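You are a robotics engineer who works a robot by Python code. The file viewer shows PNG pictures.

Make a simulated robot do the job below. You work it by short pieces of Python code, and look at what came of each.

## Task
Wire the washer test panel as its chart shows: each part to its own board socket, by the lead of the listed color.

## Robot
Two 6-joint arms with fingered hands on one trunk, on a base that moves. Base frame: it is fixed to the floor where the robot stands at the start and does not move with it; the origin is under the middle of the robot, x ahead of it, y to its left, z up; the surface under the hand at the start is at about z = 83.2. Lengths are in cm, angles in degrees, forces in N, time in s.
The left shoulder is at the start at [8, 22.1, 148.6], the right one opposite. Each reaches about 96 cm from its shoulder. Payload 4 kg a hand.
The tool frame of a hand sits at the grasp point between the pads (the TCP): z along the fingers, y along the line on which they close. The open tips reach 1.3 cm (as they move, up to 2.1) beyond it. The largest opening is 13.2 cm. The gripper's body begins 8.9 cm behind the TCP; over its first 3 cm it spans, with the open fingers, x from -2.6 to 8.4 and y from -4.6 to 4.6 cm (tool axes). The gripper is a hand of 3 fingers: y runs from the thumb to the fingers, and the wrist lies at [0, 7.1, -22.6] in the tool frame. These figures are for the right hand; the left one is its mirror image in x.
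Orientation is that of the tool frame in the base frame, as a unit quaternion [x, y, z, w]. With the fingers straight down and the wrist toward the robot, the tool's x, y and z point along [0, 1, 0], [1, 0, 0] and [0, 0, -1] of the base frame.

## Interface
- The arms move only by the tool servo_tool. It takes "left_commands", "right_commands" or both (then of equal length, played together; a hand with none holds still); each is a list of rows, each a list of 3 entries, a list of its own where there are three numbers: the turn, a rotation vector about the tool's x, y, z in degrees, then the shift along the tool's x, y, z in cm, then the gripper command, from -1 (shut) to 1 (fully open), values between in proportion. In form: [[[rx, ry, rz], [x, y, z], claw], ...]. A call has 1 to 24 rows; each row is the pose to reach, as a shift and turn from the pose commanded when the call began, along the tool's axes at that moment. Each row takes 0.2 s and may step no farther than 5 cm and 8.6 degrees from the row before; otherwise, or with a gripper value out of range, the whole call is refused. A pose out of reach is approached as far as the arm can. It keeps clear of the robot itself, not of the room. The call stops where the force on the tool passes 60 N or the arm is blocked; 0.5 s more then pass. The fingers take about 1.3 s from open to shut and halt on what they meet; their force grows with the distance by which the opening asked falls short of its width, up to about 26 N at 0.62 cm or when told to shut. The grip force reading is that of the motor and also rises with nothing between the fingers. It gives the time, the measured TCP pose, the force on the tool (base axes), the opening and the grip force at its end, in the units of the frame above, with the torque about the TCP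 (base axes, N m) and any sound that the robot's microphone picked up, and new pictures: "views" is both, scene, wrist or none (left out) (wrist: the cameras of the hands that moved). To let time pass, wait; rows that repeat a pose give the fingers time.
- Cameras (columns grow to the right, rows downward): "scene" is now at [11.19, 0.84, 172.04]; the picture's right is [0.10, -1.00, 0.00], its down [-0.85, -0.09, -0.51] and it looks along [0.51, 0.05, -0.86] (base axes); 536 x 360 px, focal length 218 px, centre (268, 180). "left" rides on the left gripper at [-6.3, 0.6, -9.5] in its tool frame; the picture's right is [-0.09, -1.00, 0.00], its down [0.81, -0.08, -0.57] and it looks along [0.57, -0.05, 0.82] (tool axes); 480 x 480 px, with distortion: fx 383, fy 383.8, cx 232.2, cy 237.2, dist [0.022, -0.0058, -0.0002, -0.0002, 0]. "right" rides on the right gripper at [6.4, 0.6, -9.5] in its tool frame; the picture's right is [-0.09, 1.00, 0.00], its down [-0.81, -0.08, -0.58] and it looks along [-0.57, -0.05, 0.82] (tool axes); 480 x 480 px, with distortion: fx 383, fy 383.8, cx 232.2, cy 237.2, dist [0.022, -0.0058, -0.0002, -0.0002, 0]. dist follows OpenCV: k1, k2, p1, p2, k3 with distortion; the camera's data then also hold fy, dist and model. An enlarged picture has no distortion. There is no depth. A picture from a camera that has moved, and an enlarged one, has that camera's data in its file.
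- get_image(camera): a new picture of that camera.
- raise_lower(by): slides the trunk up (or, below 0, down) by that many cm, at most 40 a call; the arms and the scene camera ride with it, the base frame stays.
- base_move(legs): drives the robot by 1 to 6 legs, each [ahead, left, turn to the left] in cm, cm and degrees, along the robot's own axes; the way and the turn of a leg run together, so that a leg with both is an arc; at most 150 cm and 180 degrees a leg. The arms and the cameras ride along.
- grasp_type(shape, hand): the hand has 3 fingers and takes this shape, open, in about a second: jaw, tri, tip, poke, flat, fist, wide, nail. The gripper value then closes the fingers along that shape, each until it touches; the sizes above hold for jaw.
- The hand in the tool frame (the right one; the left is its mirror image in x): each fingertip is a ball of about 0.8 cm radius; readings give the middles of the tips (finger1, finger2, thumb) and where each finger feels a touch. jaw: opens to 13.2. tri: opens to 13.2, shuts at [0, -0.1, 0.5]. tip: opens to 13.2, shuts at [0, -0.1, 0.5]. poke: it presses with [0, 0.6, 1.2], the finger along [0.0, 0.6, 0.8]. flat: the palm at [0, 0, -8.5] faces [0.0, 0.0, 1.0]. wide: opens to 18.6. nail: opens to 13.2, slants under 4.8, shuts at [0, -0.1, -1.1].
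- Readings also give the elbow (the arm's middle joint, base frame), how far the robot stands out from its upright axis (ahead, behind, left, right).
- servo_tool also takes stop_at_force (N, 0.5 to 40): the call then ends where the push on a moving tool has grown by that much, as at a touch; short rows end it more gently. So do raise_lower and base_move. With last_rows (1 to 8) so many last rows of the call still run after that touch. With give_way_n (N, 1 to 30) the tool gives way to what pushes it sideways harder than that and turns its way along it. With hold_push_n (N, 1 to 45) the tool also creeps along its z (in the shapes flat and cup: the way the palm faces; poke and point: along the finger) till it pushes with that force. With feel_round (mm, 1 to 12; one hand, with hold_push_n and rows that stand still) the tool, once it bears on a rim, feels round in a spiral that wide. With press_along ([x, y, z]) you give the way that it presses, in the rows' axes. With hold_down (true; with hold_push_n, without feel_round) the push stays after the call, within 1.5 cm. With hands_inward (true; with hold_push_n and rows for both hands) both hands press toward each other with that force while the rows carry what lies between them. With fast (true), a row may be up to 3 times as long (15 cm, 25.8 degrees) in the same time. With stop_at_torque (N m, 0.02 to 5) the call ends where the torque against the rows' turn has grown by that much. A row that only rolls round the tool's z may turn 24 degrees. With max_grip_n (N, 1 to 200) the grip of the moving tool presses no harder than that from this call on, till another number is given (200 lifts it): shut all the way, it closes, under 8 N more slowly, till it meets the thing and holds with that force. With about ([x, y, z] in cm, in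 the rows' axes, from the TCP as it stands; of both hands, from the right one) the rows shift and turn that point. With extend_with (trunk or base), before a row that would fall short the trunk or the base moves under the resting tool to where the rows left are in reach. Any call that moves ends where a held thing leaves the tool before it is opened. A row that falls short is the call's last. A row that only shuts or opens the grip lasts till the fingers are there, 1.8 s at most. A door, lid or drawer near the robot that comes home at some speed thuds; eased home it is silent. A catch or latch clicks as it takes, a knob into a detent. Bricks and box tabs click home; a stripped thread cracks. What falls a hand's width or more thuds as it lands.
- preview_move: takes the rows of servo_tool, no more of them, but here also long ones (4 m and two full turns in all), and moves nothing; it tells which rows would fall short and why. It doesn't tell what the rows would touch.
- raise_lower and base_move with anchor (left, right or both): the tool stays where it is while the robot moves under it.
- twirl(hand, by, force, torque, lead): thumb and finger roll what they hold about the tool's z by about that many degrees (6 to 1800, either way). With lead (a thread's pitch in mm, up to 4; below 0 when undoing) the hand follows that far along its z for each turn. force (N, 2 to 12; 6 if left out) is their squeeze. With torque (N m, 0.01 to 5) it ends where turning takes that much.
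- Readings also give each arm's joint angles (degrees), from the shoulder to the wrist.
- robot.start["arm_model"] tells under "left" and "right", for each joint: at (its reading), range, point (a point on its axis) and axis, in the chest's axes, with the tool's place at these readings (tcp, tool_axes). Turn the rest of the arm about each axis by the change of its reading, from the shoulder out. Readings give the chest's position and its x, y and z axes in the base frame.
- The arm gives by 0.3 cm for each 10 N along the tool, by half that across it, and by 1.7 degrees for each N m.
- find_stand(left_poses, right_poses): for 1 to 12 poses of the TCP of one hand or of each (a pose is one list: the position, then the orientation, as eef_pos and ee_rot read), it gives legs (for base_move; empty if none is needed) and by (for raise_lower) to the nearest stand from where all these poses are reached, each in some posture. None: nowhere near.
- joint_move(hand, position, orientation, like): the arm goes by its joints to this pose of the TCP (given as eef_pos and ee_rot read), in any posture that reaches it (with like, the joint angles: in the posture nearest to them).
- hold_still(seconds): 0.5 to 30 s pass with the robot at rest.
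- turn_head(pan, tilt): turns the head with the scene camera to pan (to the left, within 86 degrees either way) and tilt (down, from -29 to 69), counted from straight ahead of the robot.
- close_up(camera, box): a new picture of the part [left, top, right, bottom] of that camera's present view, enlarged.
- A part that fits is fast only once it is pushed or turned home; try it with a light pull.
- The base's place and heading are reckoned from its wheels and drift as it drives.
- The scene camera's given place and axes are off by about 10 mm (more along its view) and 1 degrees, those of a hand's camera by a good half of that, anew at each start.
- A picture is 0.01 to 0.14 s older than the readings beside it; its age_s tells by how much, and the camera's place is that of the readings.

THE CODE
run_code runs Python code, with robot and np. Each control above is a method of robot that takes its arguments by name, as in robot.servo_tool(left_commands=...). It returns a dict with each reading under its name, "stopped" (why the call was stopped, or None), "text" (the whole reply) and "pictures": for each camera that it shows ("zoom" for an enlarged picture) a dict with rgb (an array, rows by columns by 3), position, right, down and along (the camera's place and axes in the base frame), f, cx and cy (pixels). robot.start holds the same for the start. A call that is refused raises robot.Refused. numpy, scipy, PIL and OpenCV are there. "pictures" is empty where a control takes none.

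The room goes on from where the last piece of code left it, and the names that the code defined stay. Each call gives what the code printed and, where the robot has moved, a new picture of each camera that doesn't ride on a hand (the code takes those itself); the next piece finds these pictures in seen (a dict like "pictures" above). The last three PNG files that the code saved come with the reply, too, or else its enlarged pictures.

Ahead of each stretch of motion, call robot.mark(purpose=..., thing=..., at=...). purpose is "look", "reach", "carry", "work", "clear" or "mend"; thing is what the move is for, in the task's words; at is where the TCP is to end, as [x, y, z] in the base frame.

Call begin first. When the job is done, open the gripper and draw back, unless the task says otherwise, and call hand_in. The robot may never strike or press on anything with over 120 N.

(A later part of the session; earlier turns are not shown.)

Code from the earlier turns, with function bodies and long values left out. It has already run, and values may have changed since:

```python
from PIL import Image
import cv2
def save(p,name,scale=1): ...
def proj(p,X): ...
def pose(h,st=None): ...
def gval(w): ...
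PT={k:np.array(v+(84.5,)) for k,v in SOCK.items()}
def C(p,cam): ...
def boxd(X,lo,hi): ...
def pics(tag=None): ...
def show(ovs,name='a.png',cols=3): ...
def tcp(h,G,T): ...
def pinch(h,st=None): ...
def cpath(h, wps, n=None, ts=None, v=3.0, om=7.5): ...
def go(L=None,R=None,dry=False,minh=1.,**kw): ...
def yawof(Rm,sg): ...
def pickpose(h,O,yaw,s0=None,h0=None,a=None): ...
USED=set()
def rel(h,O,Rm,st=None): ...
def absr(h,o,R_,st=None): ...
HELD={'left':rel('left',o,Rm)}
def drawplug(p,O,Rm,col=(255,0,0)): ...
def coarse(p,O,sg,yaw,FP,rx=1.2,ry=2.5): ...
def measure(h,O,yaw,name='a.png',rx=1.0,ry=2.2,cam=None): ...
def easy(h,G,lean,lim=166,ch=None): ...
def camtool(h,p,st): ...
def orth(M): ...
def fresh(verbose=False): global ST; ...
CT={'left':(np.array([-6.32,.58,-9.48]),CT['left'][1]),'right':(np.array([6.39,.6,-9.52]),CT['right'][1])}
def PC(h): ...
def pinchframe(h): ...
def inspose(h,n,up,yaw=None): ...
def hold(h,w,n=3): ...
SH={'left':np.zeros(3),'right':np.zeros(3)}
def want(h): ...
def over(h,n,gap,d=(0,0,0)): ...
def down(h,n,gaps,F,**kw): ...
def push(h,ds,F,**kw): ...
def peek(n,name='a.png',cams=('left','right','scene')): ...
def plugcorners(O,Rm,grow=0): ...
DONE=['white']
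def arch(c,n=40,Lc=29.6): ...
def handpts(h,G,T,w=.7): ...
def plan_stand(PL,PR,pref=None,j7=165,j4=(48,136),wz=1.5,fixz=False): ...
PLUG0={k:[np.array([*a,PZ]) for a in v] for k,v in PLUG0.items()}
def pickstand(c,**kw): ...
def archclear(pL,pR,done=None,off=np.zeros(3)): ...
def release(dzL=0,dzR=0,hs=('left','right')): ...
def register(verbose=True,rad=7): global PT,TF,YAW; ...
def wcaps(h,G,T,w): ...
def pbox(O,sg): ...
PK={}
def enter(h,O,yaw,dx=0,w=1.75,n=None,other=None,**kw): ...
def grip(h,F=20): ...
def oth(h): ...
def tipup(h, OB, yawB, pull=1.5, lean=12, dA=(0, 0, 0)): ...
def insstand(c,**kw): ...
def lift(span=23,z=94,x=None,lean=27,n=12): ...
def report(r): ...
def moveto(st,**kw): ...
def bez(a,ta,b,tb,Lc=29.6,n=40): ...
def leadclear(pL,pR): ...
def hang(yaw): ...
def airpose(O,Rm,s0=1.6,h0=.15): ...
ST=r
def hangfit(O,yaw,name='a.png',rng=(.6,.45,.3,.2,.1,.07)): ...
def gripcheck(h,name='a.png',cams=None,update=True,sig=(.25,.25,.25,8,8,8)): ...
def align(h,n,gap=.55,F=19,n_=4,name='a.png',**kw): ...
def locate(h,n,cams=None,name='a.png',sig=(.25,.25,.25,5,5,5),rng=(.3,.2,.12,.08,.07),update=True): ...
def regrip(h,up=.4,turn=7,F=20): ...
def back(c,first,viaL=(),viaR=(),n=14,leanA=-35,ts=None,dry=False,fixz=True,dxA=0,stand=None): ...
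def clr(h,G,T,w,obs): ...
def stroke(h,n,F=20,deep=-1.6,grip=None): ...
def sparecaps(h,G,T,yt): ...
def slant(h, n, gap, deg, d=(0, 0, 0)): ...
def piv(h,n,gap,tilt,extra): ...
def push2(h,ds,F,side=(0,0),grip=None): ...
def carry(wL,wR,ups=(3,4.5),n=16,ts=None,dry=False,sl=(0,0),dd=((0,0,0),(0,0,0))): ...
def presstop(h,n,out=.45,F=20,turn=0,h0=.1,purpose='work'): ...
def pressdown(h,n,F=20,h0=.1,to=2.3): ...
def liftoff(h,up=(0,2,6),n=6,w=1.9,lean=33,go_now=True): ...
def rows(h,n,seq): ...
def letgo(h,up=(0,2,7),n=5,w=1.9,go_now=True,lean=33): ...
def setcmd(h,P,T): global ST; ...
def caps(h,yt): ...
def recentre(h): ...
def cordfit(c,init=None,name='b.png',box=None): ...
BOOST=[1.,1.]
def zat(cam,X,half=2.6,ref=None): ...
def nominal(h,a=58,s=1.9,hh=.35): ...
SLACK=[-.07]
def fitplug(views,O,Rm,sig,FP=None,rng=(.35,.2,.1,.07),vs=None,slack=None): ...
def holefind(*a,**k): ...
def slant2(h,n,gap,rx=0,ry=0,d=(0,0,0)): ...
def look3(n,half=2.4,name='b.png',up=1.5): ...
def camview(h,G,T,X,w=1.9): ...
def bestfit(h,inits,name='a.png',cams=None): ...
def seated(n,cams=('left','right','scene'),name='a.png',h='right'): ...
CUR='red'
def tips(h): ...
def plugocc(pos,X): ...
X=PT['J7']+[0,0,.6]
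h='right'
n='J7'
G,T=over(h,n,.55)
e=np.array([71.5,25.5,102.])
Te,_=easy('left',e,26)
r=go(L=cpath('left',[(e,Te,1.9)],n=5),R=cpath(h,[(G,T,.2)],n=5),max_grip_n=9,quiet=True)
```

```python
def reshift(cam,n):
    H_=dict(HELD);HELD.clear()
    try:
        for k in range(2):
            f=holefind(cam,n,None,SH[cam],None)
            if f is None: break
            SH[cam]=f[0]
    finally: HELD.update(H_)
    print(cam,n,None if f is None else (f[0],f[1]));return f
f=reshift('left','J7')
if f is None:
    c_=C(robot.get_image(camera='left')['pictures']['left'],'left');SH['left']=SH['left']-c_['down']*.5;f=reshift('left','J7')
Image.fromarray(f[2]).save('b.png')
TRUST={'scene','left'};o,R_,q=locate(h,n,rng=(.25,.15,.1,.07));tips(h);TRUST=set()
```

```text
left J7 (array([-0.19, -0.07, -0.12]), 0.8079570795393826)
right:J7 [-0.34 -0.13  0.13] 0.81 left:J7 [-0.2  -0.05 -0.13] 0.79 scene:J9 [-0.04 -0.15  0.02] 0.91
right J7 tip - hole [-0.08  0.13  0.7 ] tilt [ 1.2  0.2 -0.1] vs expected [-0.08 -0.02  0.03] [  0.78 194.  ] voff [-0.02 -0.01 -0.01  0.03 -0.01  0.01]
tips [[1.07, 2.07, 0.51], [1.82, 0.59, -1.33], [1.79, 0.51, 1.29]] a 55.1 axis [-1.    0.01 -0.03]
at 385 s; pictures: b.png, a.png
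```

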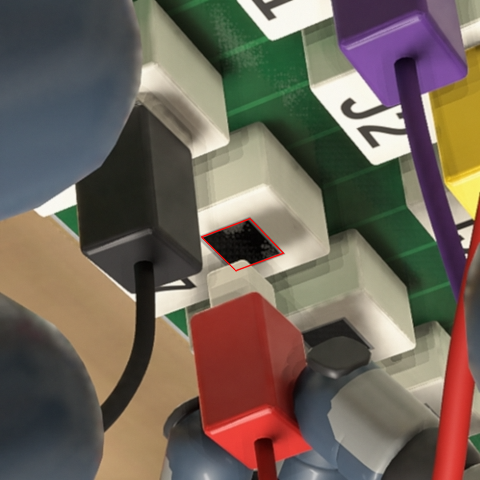

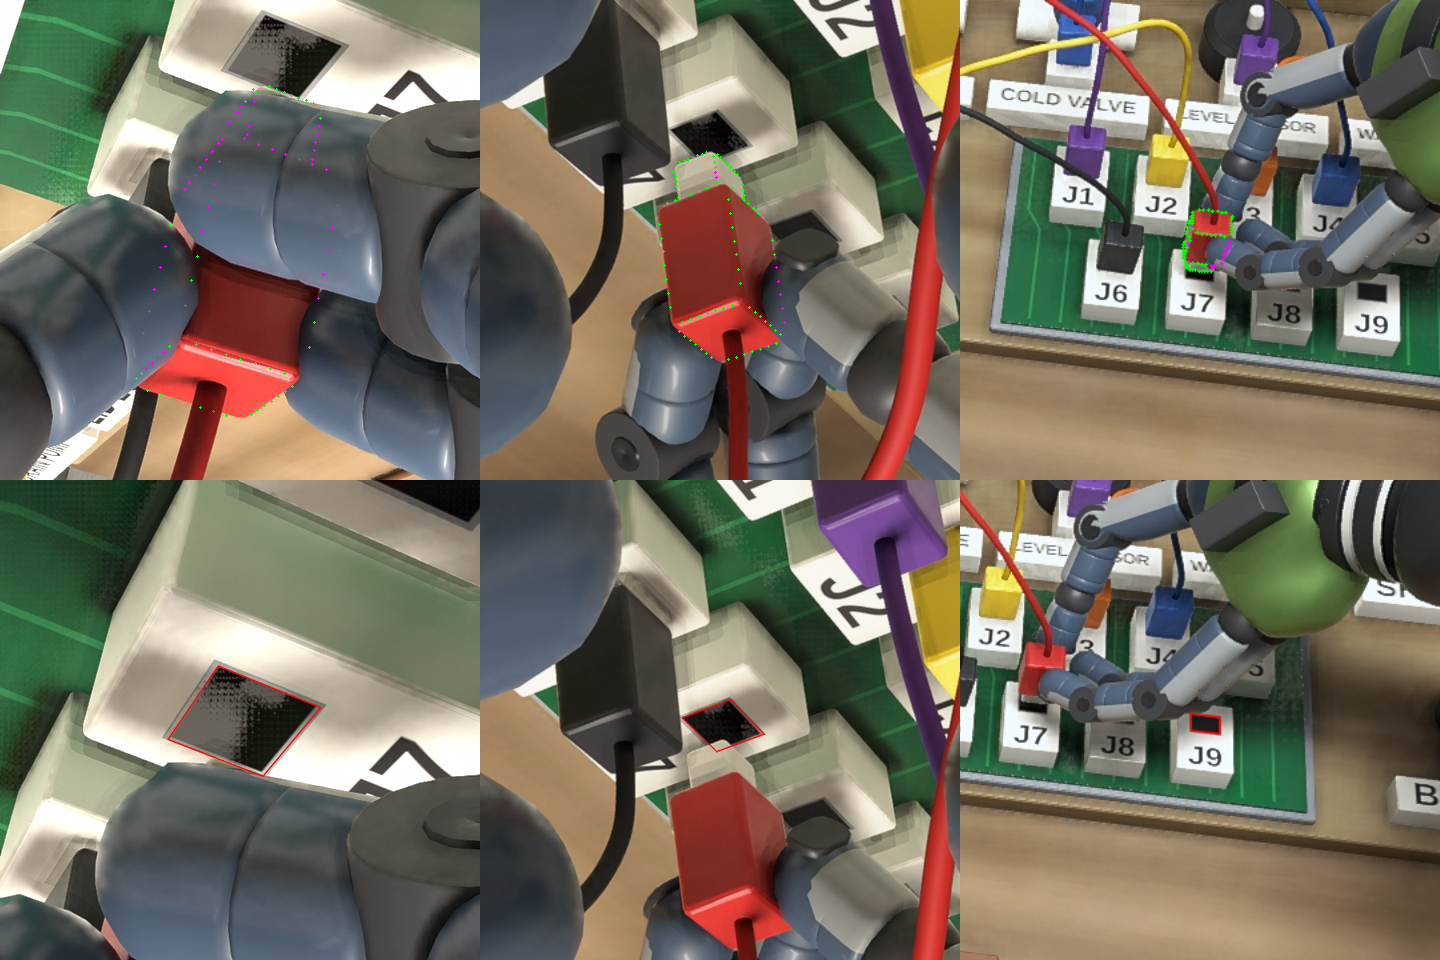

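```python
def stroke2(h,n,F=20,more=(.25,.5,.75,1.0,1.2)):
    robot.mark(purpose='work',thing=f'{CUR} plug into {n}',at=tcp(h,*over(h,n,-.9)).tolist())
    O,Rm=absr(h,*HELD[h]);g0=O[2]+SH[h][2]-PT[n][2]-.9
    p=[(tcp(h,*over(h,n,g)),over(h,n,g)[1],gval(.2)) for g in(.4,.2,0,-.3,-.6) if g<g0]
    r=go(**{h[0].upper():p},quiet=True,stop_at_force=9);fresh();report(r);O,Rm=absr(h,*HELD[h]);tip=O+SH[h]-.9*Rm[:,0]-PT[n];print('tip by the hand',tip)
    if r['stopped'] or tip[2]>-.25: return False
    ok=push2(h,list(more),F-5,grip=20)
    if ok: USED.add(n)
    return ok
ok=stroke2('right','J7');print(ok,pinch(h)+SH[h]-PT[n],ST['right_fingertips']);look3(n)
```

```text
None {'left': (1.9, 0.0, [-0.3, 0.4, 0.4]), 'right': (0.62, 8.7, [0.7, -0.7, 5.9])} []
tip by the hand [-0.08 -0.08 -0.28]
None {'left': (1.9, 0.0, [0.3, 0.2, 1.3]), 'right': (0.73, 19.6, [-0.7, -1.4, 14.8])} ['heard: snap']
moved [ 0.01 -0.1  -0.77] ['right_touch: [-, [-1.02, 0.8, 0.41], [-0.22, -0.5, 0.28]]']
True [-0.11 -0.73  1.69] [[1.24, -0.1, 0.01], [-1.19, 1.26, 0.47], [-0.01, -1.03, 0.31]]
at 387 s; pictures: scene, b.png
```

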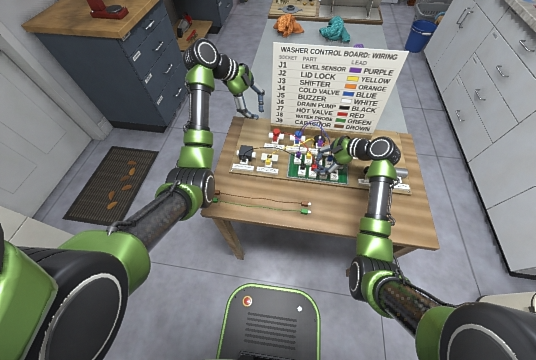

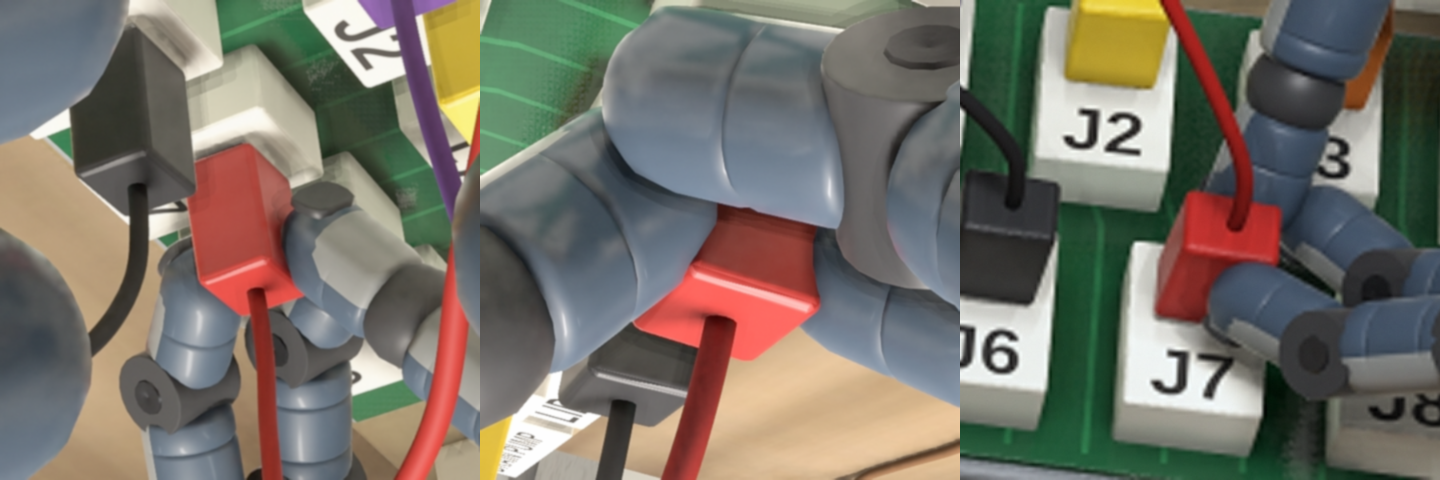

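```python
letgo('right',up=(-3.5,1,6.5),n=6,lean=22);DONE.append('red');BOOST[:]=[1.,1.]
z=robot.close_up(camera='scene',box=[235,115,395,222])['pictures']['zoom'];save(z,'c.png',2)
CUR='brown';st=pickstand(CUR,fixz=True);print(pinch('left'),pinch('right'),TF(PLUG0['brown'][0]),TF(PLUG0['brown'][1]));insstand(CUR,fixz=True)
```

```text
n=10 hands 22.9 chart 8.6 span 27.8-28.8 | right step [1.4 3.8] J4 96..108 J6>-95 J7<166 
None {'left': (1.9, 0.0, [-0.5, 0.0, -0.6]), 'right': (1.98, 0.1, [0.3, -0.7, 0.3])} []
stand [  2.89  24.65 130.8 ] J7 [165. 165.] J4 [101. 100.]
[ 71.38  25.56 101.88] [58.14  2.68 93.74] [49.44 40.01 82.9 ] [48.3   5.33 82.9 ]
stand [  2.49 -12.87 130.8 ] J7 [161. 165. 161. 165.] J4 [95. 98. 96. 99.]
at 390 s; pictures: scene, c.png
```

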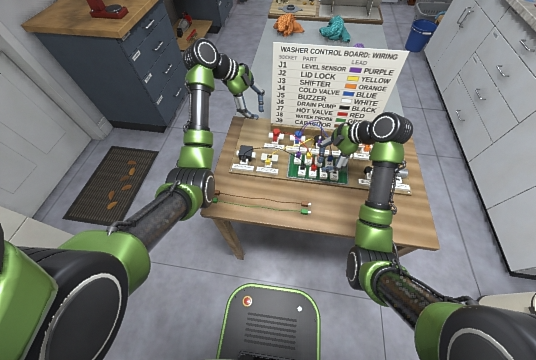

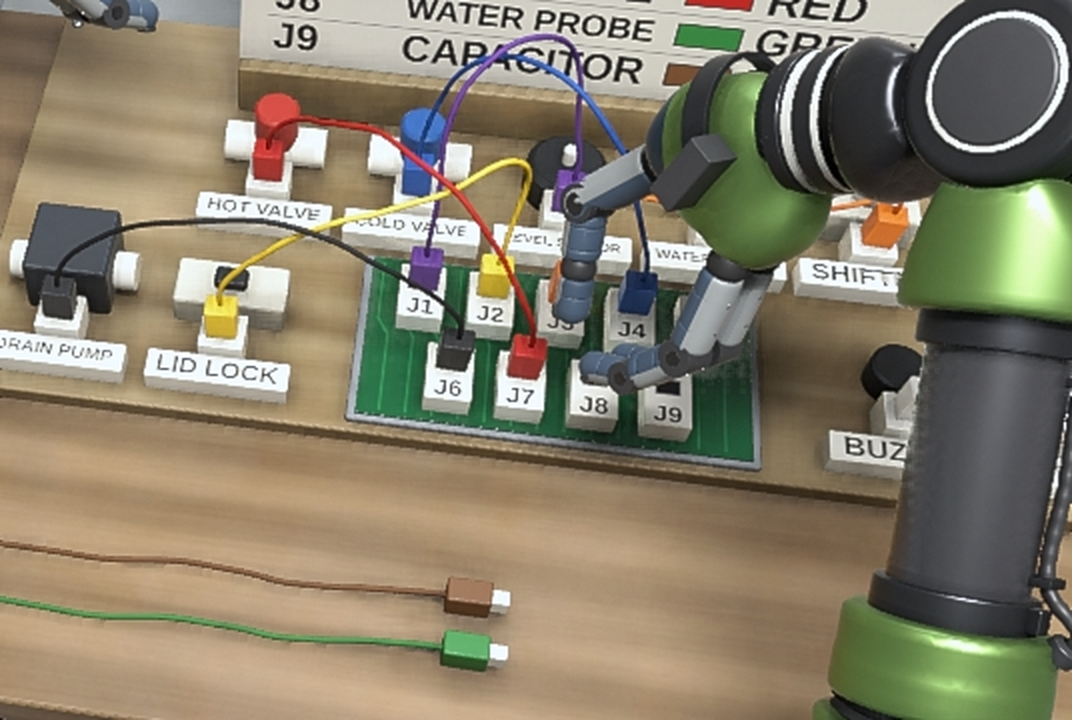

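```python
st=np.array([2.0,23.2,130.8]);SLACK[0]=-.07
kw=dict(viaL=[((59,28,102),10)],viaR=[((53,0,94),15)],ts={'left':[.45,1],'right':[.45,1]})
robot.mark(purpose='reach',thing='brown lead, left plug',at=tcp('left',*pickpose('left',TF(PLUG0[CUR][0]),0)[:2]).tolist())
back(CUR,'left',leanA=-28,n=14,stand=st,dry=True,**kw)
back(CUR,'left',leanA=-28,n=14,stand=st,**kw)
moveto(st); register(rad=10)
a,b=pics(); show([np.asarray(a['rgb']).astype('uint8'),np.asarray(b['rgb']).astype('uint8')],'b.png')
print(pinch('left'),pinch('right'));BOOST[:]=[.8,1.6]
oA,yA,q=measure('left',TF(PLUG0[CUR][0]),0,rx=1,ry=1.2)
oB,yB,q=measure('right',TF(PLUG0[CUR][1]),0,rx=1,ry=1.2,name='c.png')
```

```text
arches [('left', (np.float64(5.5), 'black', 12)), ('right', (np.float64(1.5), 'white', 0))]
arches [('left', (np.float64(6.2), 'black', 0)), ('right', (9, None, None))]
arches [('left', (np.float64(6.6), 'black', 0)), ('right', (9, None, None))]
arches [('left', (np.float64(7.2), 'black', 0)), ('right', (9, None, None))]
arches [('left', (np.float64(8.0), 'black', 0)), ('right', (9, None, None))]
n=14 hands 13.7 chart 10.6 span 28.9-30.7 | left step [2.4 6.6] J4 87..124 J6>-113 J7<165 | right step [1.  1.5] J4 110..131 J6>-103 J7<165 
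arches [('left', (np.float64(5.5), 'black', 12)), ('right', (np.float64(1.5), 'white', 0))]
arches [('left', (np.float64(6.2), 'black', 0)), ('right', (9, None, None))]
arches [('left', (np.float64(6.6), 'black', 0)), ('right', (9, None, None))]
arches [('left', (np.float64(7.2), 'black', 0)), ('right', (9, None, None))]
arches [('left', (np.float64(8.0), 'black', 0)), ('right', (9, None, None))]
n=14 hands 13.7 chart 10.6 span 28.9-30.7 | left step [2.4 6.6] J4 87..124 J6>-113 J7<165 | right step [1.  1.5] J4 110..131 J6>-103 J7<165 
None {'left': (1.9, 0.0, [0.1, -0.5, -0.3]), 'right': (1.98, 0.1, [-0.1, -0.7, -0.5])} []
base [2.05, 23.01, -0.3] None
register [-0.31 -2.5  -1.88] ['water'] res 0.0 0.0
[49.76 35.57 91.02] [47.11  7.21 93.55]
left plug [49.74 39.96 82.9 ] yaw -3.3 [ 0.96 91.  ]
right plug [48.56  5.46 82.9 ] yaw -2.0 [  0.89 102.  ]
at 395 s; pictures: scene, b.png, a.png, c.png
```

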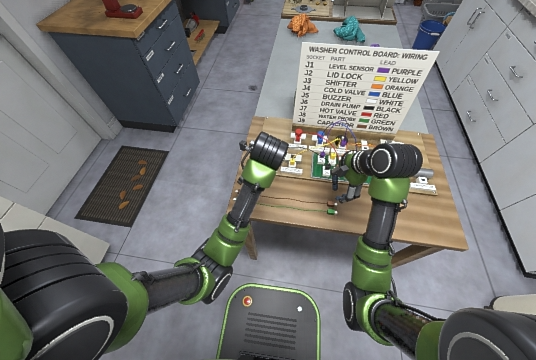

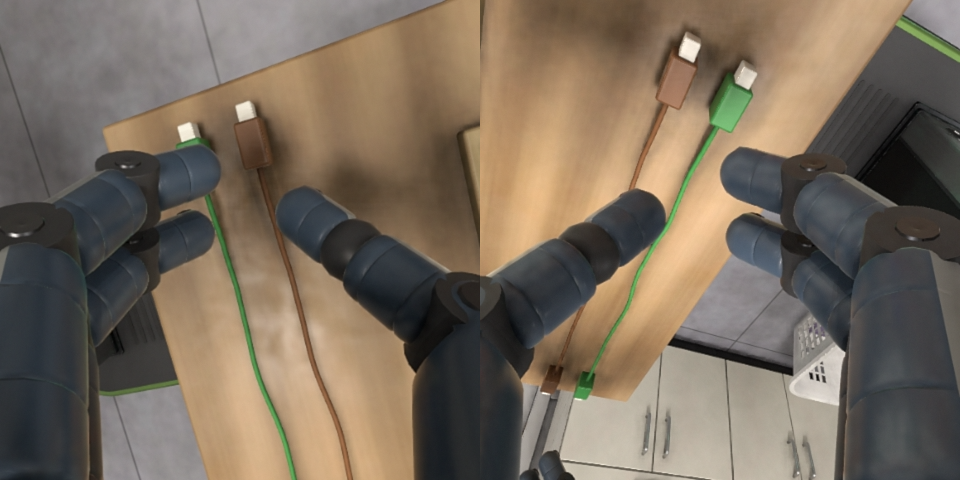

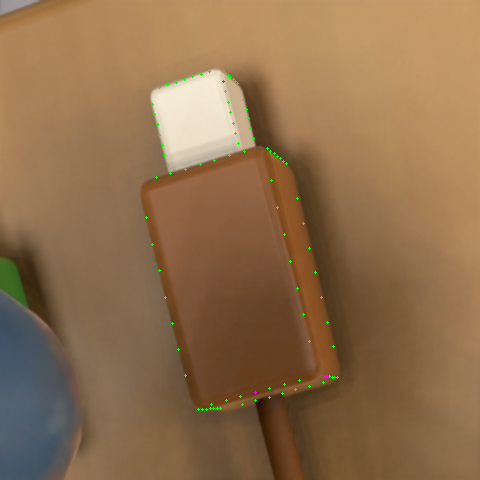

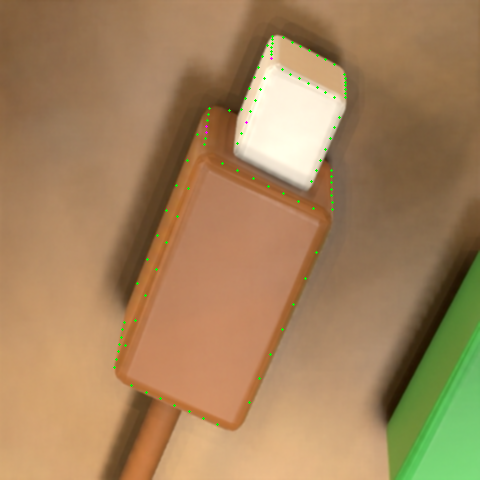

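```python
enter('left',oA,yA,dx=.08,w=1.7,n=9)
```

```text
n=9 hands 4.7 chart 26.4 span 29.4-33.0 | left step [1.5 7.2] J4 98..114 J6>-100 J7<163 
entered left None F [0.5, 0.1, 1.4] ['left_touch: [-, -, [0.48, -1.89, 1.37]]']
left plug [49.71 39.95 82.9 ] yaw -2.7 [ 0.9 83. ]
pinch - wanted [-0.06 -0.23  0.07]
at 398 s; pictures: scene, a.png
```

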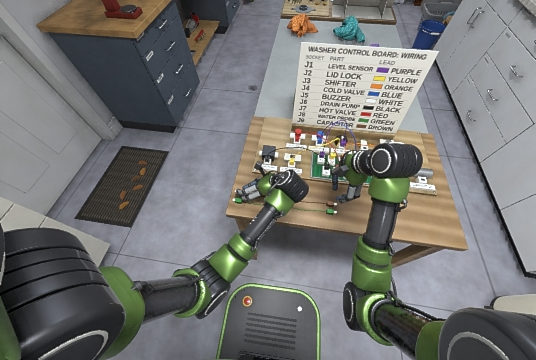

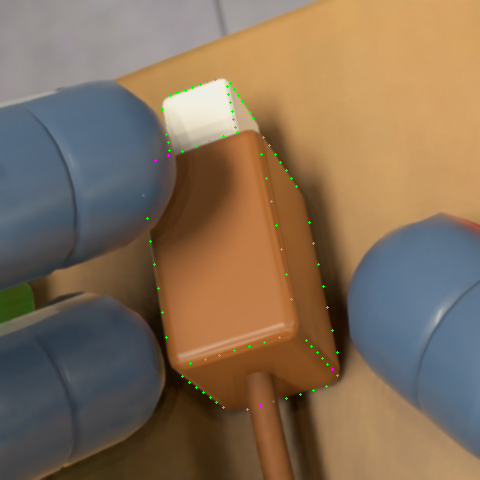

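```python
grip('left',10)
oB,yB,qB=tipup('left',oB,yB,pull=1.8,dA=(0,.3,.4))
SLACK[0]=-.2;bestfit('left',[(57,1.85,.35),(60,2.0,.45)],name='b.png');SLACK[0]=-.07
```

```text
grip left w 1.01 gf 10.2 [[-1.19, 0.6, 0.27], [1.17, 1.3, 0.56], [0.04, -1.09, 0.28]] ['left_touch: [[-0.69, 0.44, 1.07], [0.89, 0.81, 0.38], [0.35, -0.47, 0.37]]']
n=11 hands 7.1 chart 26.8 span 27.9-32.6 | left step [0.9 7.8] J4 103..123 J6>-93 J7<163 | right step [0.9 6.9] J4 111..131 J6>-103 J7<165 
tipup None w 0.8 gf 10.0 ['left_touch: [[-0.75, 0.34, 1.18], [0.82, 0.84, 0.32], [0.32, -0.49, 0.34]]']
right plug [48.59  6.9  82.9 ] yaw -2.5 [ 0.89 90.  ]
left [38, 38] (0.9047619047619048, 42) tips [[1.25, 1.91, -0.59], [1.99, 0.44, 1.32], [2.16, 0.3, -1.33]] a 57.9 tilt [20.1  0.5  4.5]
at 403 s; pictures: scene, a.png, b.png
```

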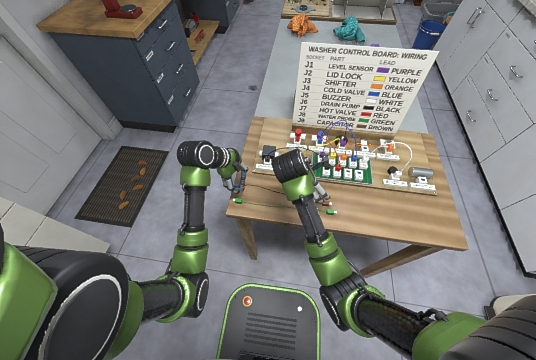

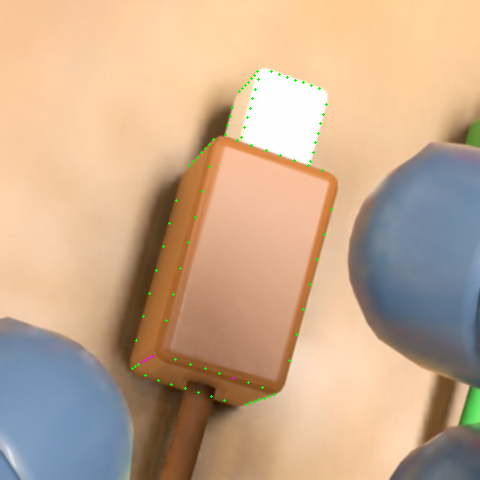

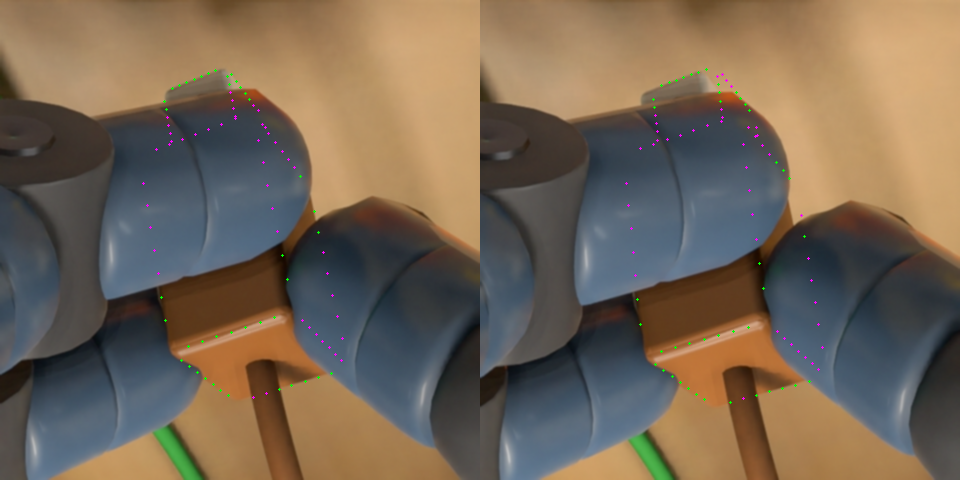

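```python
b_=list(BOOST);BOOST[:]=[1.,1.];z=zat('scene',PT['cap']+[2,0,0],half=6);BOOST[:]=b_
im=cv2.resize(np.asarray(z['rgb']).astype('uint8'),None,fx=2,fy=2,interpolation=cv2.INTER_CUBIC)
for r_,dx,col in((1.5,3.2,(255,0,0)),):
    for t in np.linspace(0,2*np.pi,24):
        u=proj(z,PT['cap']+[dx+r_*np.cos(t),3.5,83.2+r_-85.64+r_*np.sin(t)])*2;cv2.circle(im,(int(u[0]),int(u[1])),2,col,-1)
u=proj(z,PT['cap'])*2;cv2.circle(im,(int(u[0]),int(u[1])),3,(0,255,0),-1)
Image.fromarray(im).save('c.png')
```

```text
at 403 s; pictures: c.png
```

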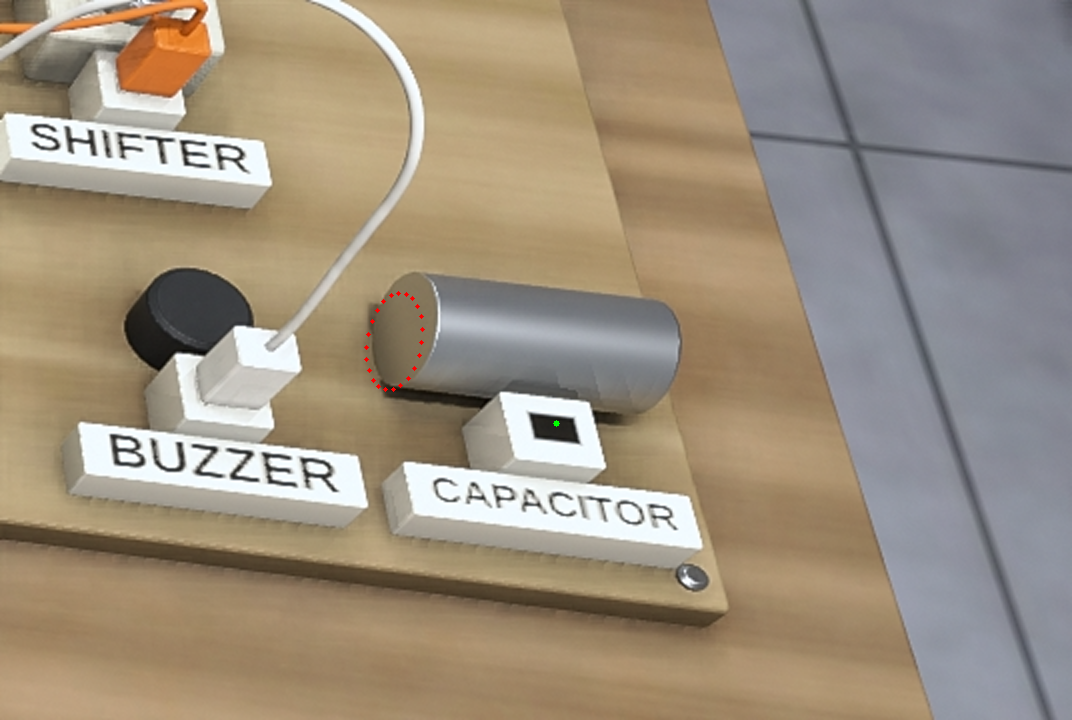

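```python
enter('right',oB,yB,dx=.08,w=1.75)
```

```text
entered right None F [-0.2, 1.3, 1.7] ['right_touch: [-, -, [-0.56, -1.9, 1.53]]']
right plug [48.73  7.07 82.9 ] yaw -2.4 [ 0.92 75.  ]
pinch - wanted [0.03 0.25 0.12]
at 405 s; pictures: scene, a.png
```

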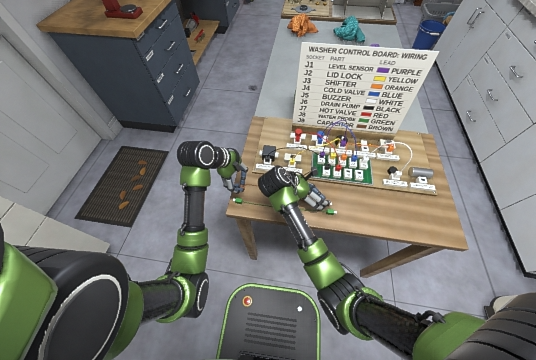

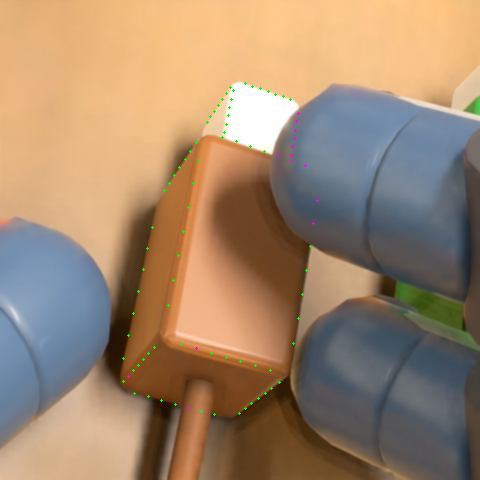

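```python
o,yw,q,_=PK['right'];PK['right']=(o,yw,q,dict(s0=1.82,h0=.33))
grip('right',10)
robot.mark(purpose='carry',thing='brown lead to J9 and CAPACITOR',at=tcp('left',*inspose('left','J9',0)).tolist())
lift(span=23,z=92.5,x=49,n=14)
SLACK[0]=-.2;bestfit('left',[(57,1.9,.35),(60,2.05,.4)],name='a.png');bestfit('right',[(55,1.85,.4),(59,2.0,.5)],name='b.png')
print([l for l in ST['text'].split('\n') if '_touch' in l],pinch('left'),pinch('right'));st=insstand(CUR,fixz=True)
```

```text
grip right w 0.97 gf 7.2 [[1.17, 0.87, 0.44], [-1.14, 1.23, 0.56], [-0.05, -1.24, 0.32]] ['right_touch: [[0.7, 0.71, 1.31], [-0.9, 0.76, 0.56], [-0.3, -0.51, 0.42]]']
n=14 hands 7.1 chart 27.2 span 24.1-29.7 | left step [1.1 1.6] J4 121..123 J6>-95 J7<166 | right step [1.  7.8] J4 100..124 J6>-101 J7<166 
None {'left': (0.73, 9.8, [0.0, 0.0, 0.5]), 'right': (0.77, 9.9, [0.4, 0.7, 0.6])} []
left [38, 37] (0.8837209302325582, 43) tips [[1.3, 1.92, -0.64], [2.03, 0.42, 1.32], [2.14, 0.36, -1.34]] a 58.1 tilt [ 4.5 -0.5 -5.8]
right [43, 41] (0.8113207547169812, 53) tips [[0.92, 1.88, 0.6], [1.87, 0.58, -1.28], [1.63, 0.15, 1.34]] a 57.5 tilt [-2.8 -7.4  3.7]
['left_touch: [-, [0.92, 0.82, 0.46], [0.35, -0.5, 0.4]]', 'right_touch: [[0.69, 0.29, 1.18], [-0.86, 0.79, 0.5], [-0.35, -0.53, 0.36]]'] [48.82 34.81 92.67] [49.09 11.85 92.11]
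stand [  1.7  -13.27 130.72] J7 [161. 164. 161. 165.] J4 [92. 96. 94. 97.]
at 410 s; pictures: scene, a.png, b.png
```

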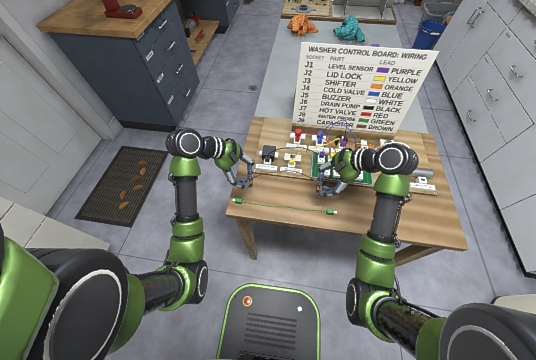

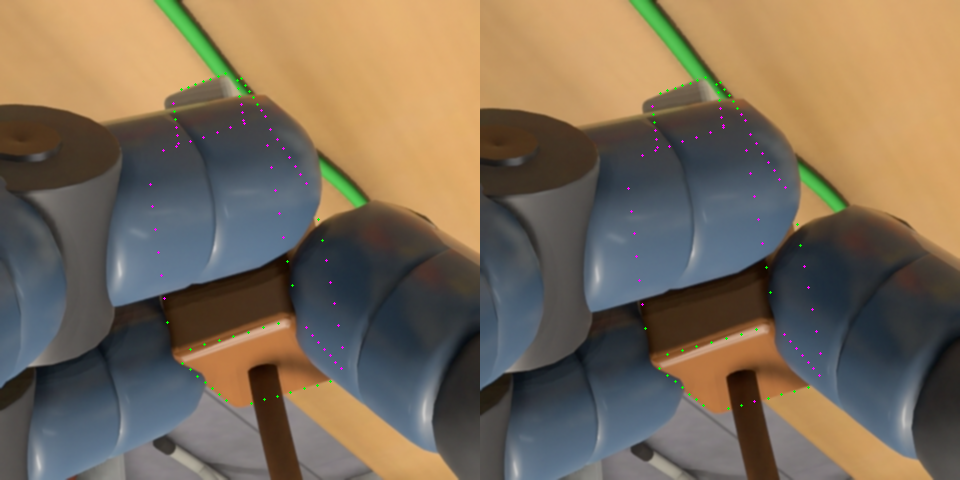

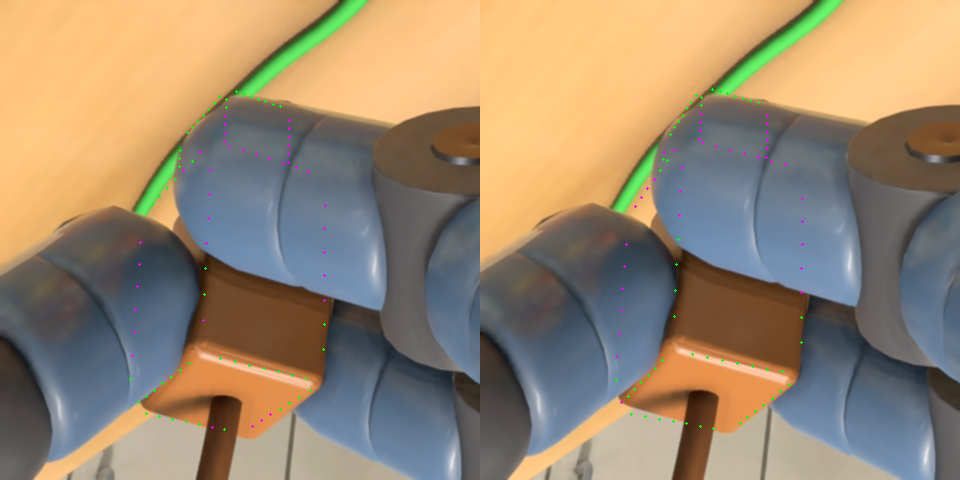

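```python
st=np.array([1.8,-14.2,130.72]);moveto(st);register(rad=12);report(ST);print(pinch('left'),pinch('right'))
cw=dict(wL=[(56,-2.8,93)],wR=[(56,-26,93)],ups=(3,4),n=10,ts=[.5,1],sl=(4,4))
try: carry(dry=True,**cw)
except Exception as e: print(e)
z=robot.close_up(camera='scene',box=[185,110,345,217])['pictures']['zoom'];zz=C(z,'scene');im=cv2.resize(np.asarray(z['rgb']).astype('uint8'),None,fx=2,fy=2,interpolation=cv2.INTER_CUBIC)
for k in PT:
    if k not in USED: u=proj(zz,PT[k])*2;cv2.circle(im,(int(u[0]),int(u[1])),3,(0,255,255),-1)
Image.fromarray(im).save('c.png')
```

```text
base [1.59, -12.97, 0.2] None
register [-0.47 -2.5  -2.17] ['J9', 'water'] res 0.011 0.02
None {'left': (0.74, 10.6, [-1.0, -0.1, -0.3]), 'right': (0.8, 10.0, [-0.1, -0.2, 0.3])} []
[48.57 -0.87 92.67] [ 48.92 -23.73  92.3 ]
arches [('left', (np.float64(-1.3), 'yellow', 9)), ('right', (np.float64(8.9), 'white', 9))]
lead 12wh 11wh 10wh 8wh 7wh 6wh 5wh 4wh 2wh 1wh
n=10 hands 20.6 chart 16.2 span 24.0-24.3 | left step [1.7 1.9] J4 97..119 J6>-94 J7<166 | right step [1.7 2.1] J4 101..117 J6>-95 J7<167
at 412 s; pictures: scene, c.png
```

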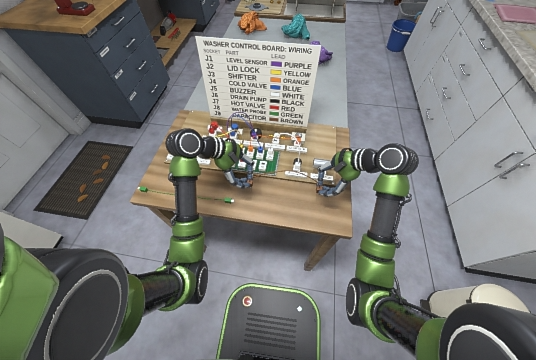

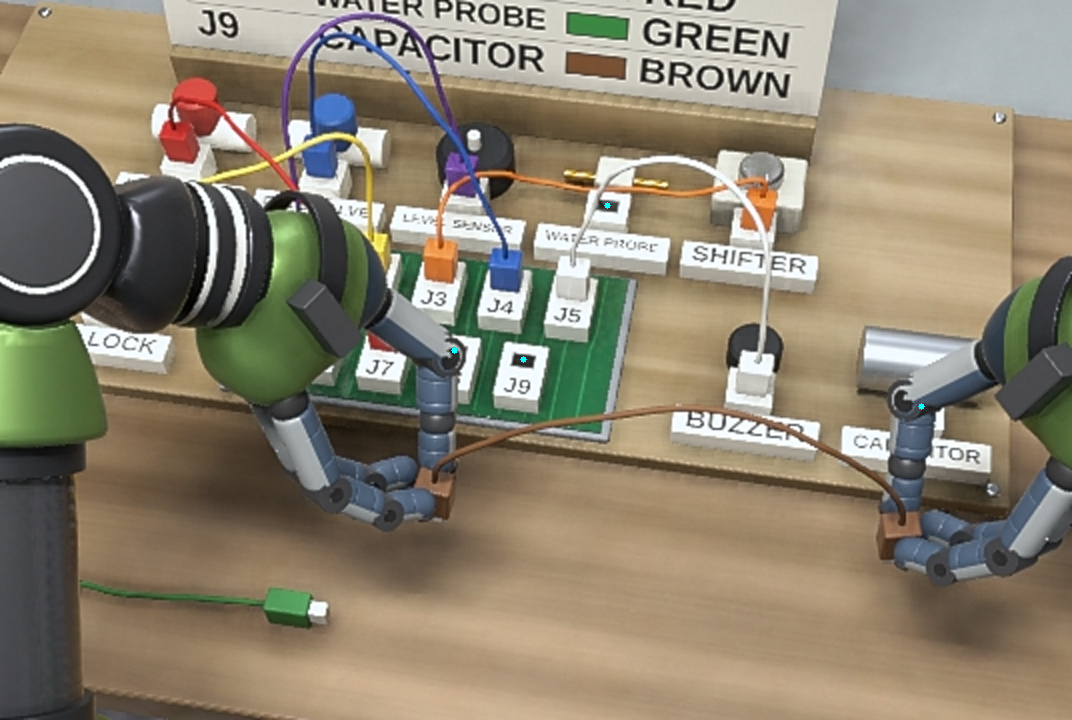

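```python
cw=dict(wL=[(56,-3,94)],wR=[(56,-26,93.5)],ups=(3,4),n=10,ts=[.5,1],sl=(4,4));carry(**cw)
SH['scene']=np.zeros(3);h='left';n='J9'
o,R_,q=locate(h,n,rng=(.3,.2,.12,.08,.07));tips(h)
```

```text
arches [('left', (np.float64(-1.3), 'yellow', 9)), ('right', (np.float64(8.9), 'white', 9))]
lead 13wh 11wh 10wh 9wh 7wh 6wh 5wh 4wh 3wh 1wh
n=10 hands 20.5 chart 16.2 span 24.0-24.3 | left step [1.9 2.6] J4 97..119 J6>-95 J7<166 | right step [1.8 2.1] J4 101..117 J6>-95 J7<167 
None {'left': (0.74, 9.9, [0.2, 0.1, 0.3]), 'right': (0.72, 10.1, [-0.4, 0.1, 0.7])} []
left:J9 [-0.27 -0.25  0.11] 0.94 right: no hole scene:J9 [ 0.01 -0.02  0.  ] 0.89
left J9 tip - hole [-0.02 -0.04  1.91] tilt [0.7 1.  1.2] vs expected [-0.01  0.1   0.05] [  0.83 206.  ] voff [ 0.    0.    0.14  0.13 -0.01  0.  ]
tips [[1.26, 1.81, -0.64], [1.95, 0.33, 1.34], [2.11, 0.24, -1.31]] a 58.3 axis [-1.    0.04  0.  ]
at 416 s; pictures: scene, a.png
```

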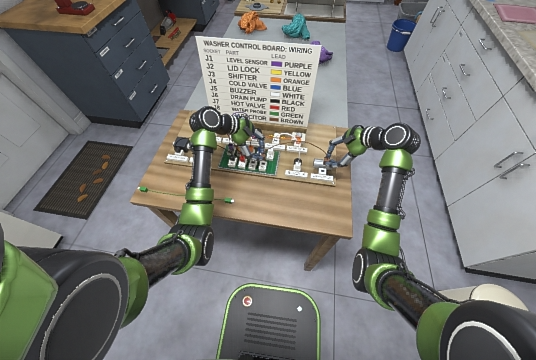

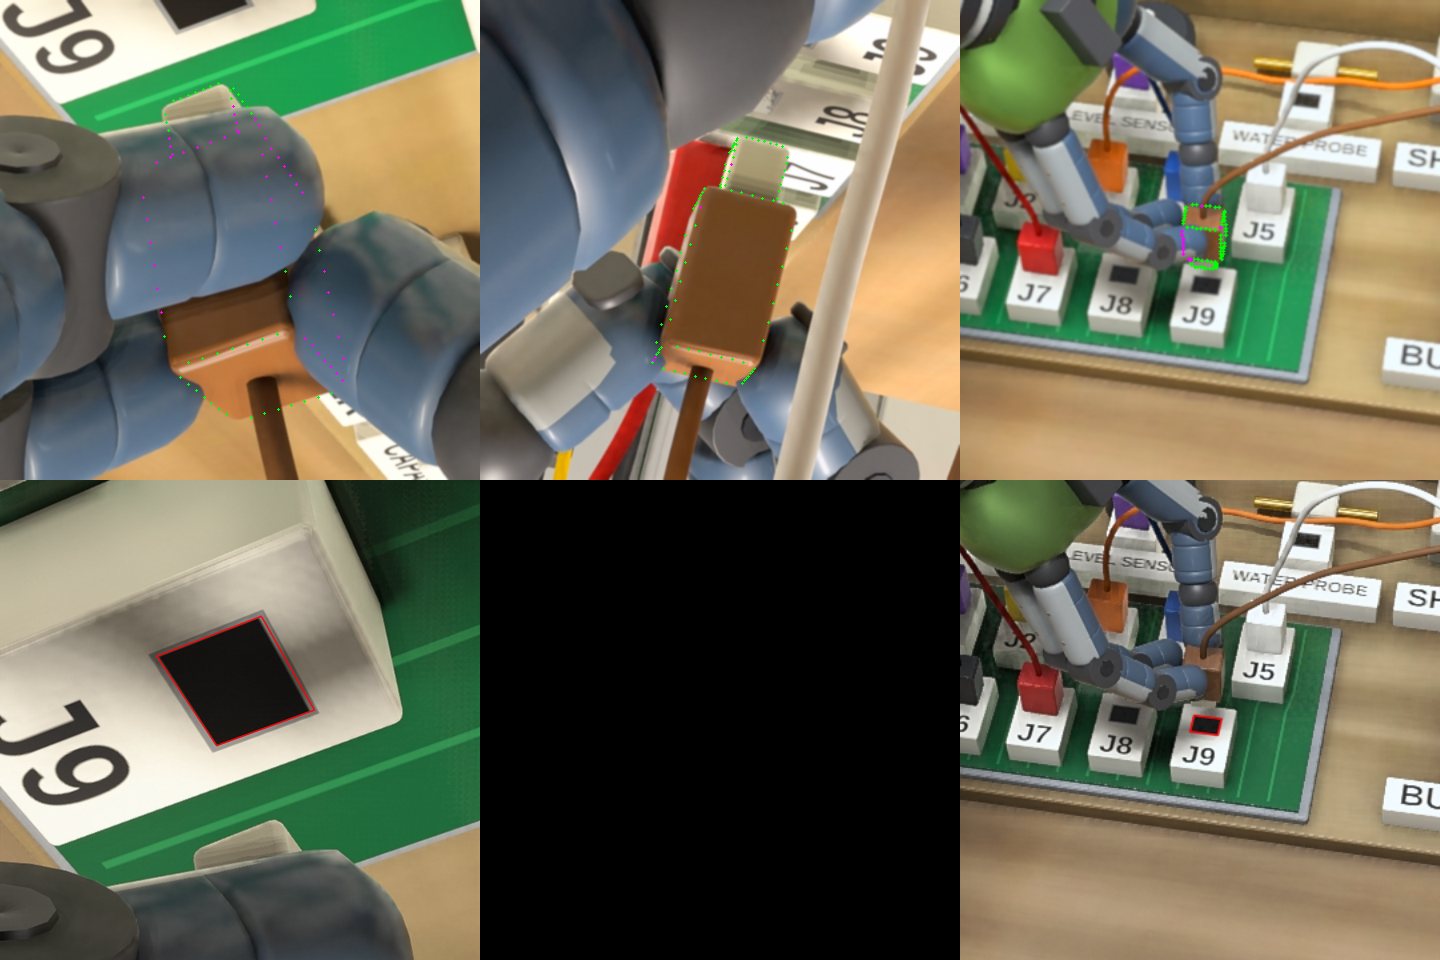

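```python
TRUST={'scene'};o,R_,q=align(h,n,gap=.55,F=10,n_=3,rng=(.2,.12,.08,.07));tips(h);TRUST=set()
tip=o-R_[:,0]*.9-PT[n]
if np.linalg.norm(tip[:2])<.25 and q[0]>.72 and tip[2]>.22:
    ok=stroke2(h,n);print(ok,pinch(h)+SH[h]-PT[n],ST[h+'_fingertips']);look3(n)
```

```text
None {'left': (0.74, 9.8, [-0.4, -0.6, 0.4]), 'right': (0.72, 10.7, [-0.8, -0.1, -0.4])} []
left:J9 [-0.41 -0.16  0.05] 0.90 right: no hole scene:water [-0.02 -0.04 -0.02] 0.83
left J9 tip - hole [0.03 0.01 0.61] tilt [ 0.2  0.4 -0. ] vs expected [-0.02  0.03  0.  ] [  0.82 177.  ] voff [ 0.02  0.01  0.12  0.17 -0.02  0.01]
tips [[1.25, 1.79, -0.65], [1.94, 0.31, 1.34], [2.12, 0.23, -1.32]] a 58.0 axis [-1.    0.05 -0.02]
None {'left': (0.73, 9.9, [-0.3, 0.4, 3.4]), 'right': (0.72, 9.8, [-0.2, 0.1, -1.1])} []
tip by the hand [-0.09 -0.12 -0.33]
None {'left': (0.82, 19.5, [0.0, 2.0, 10.9]), 'right': (0.72, 9.9, [0.2, -0.2, 0.0])} ['heard: snap']
moved [-0.04  0.09 -0.89] ['left_touch: [-, [0.85, 0.88, 0.39], [0.18, -0.39, 0.22]]']
True [-0.13  0.25  1.72] [[-1.22, -0.15, 0.03], [1.14, 1.36, 0.31], [0.04, -0.88, 0.24]]
at 420 s; pictures: scene, a.png, b.png
```

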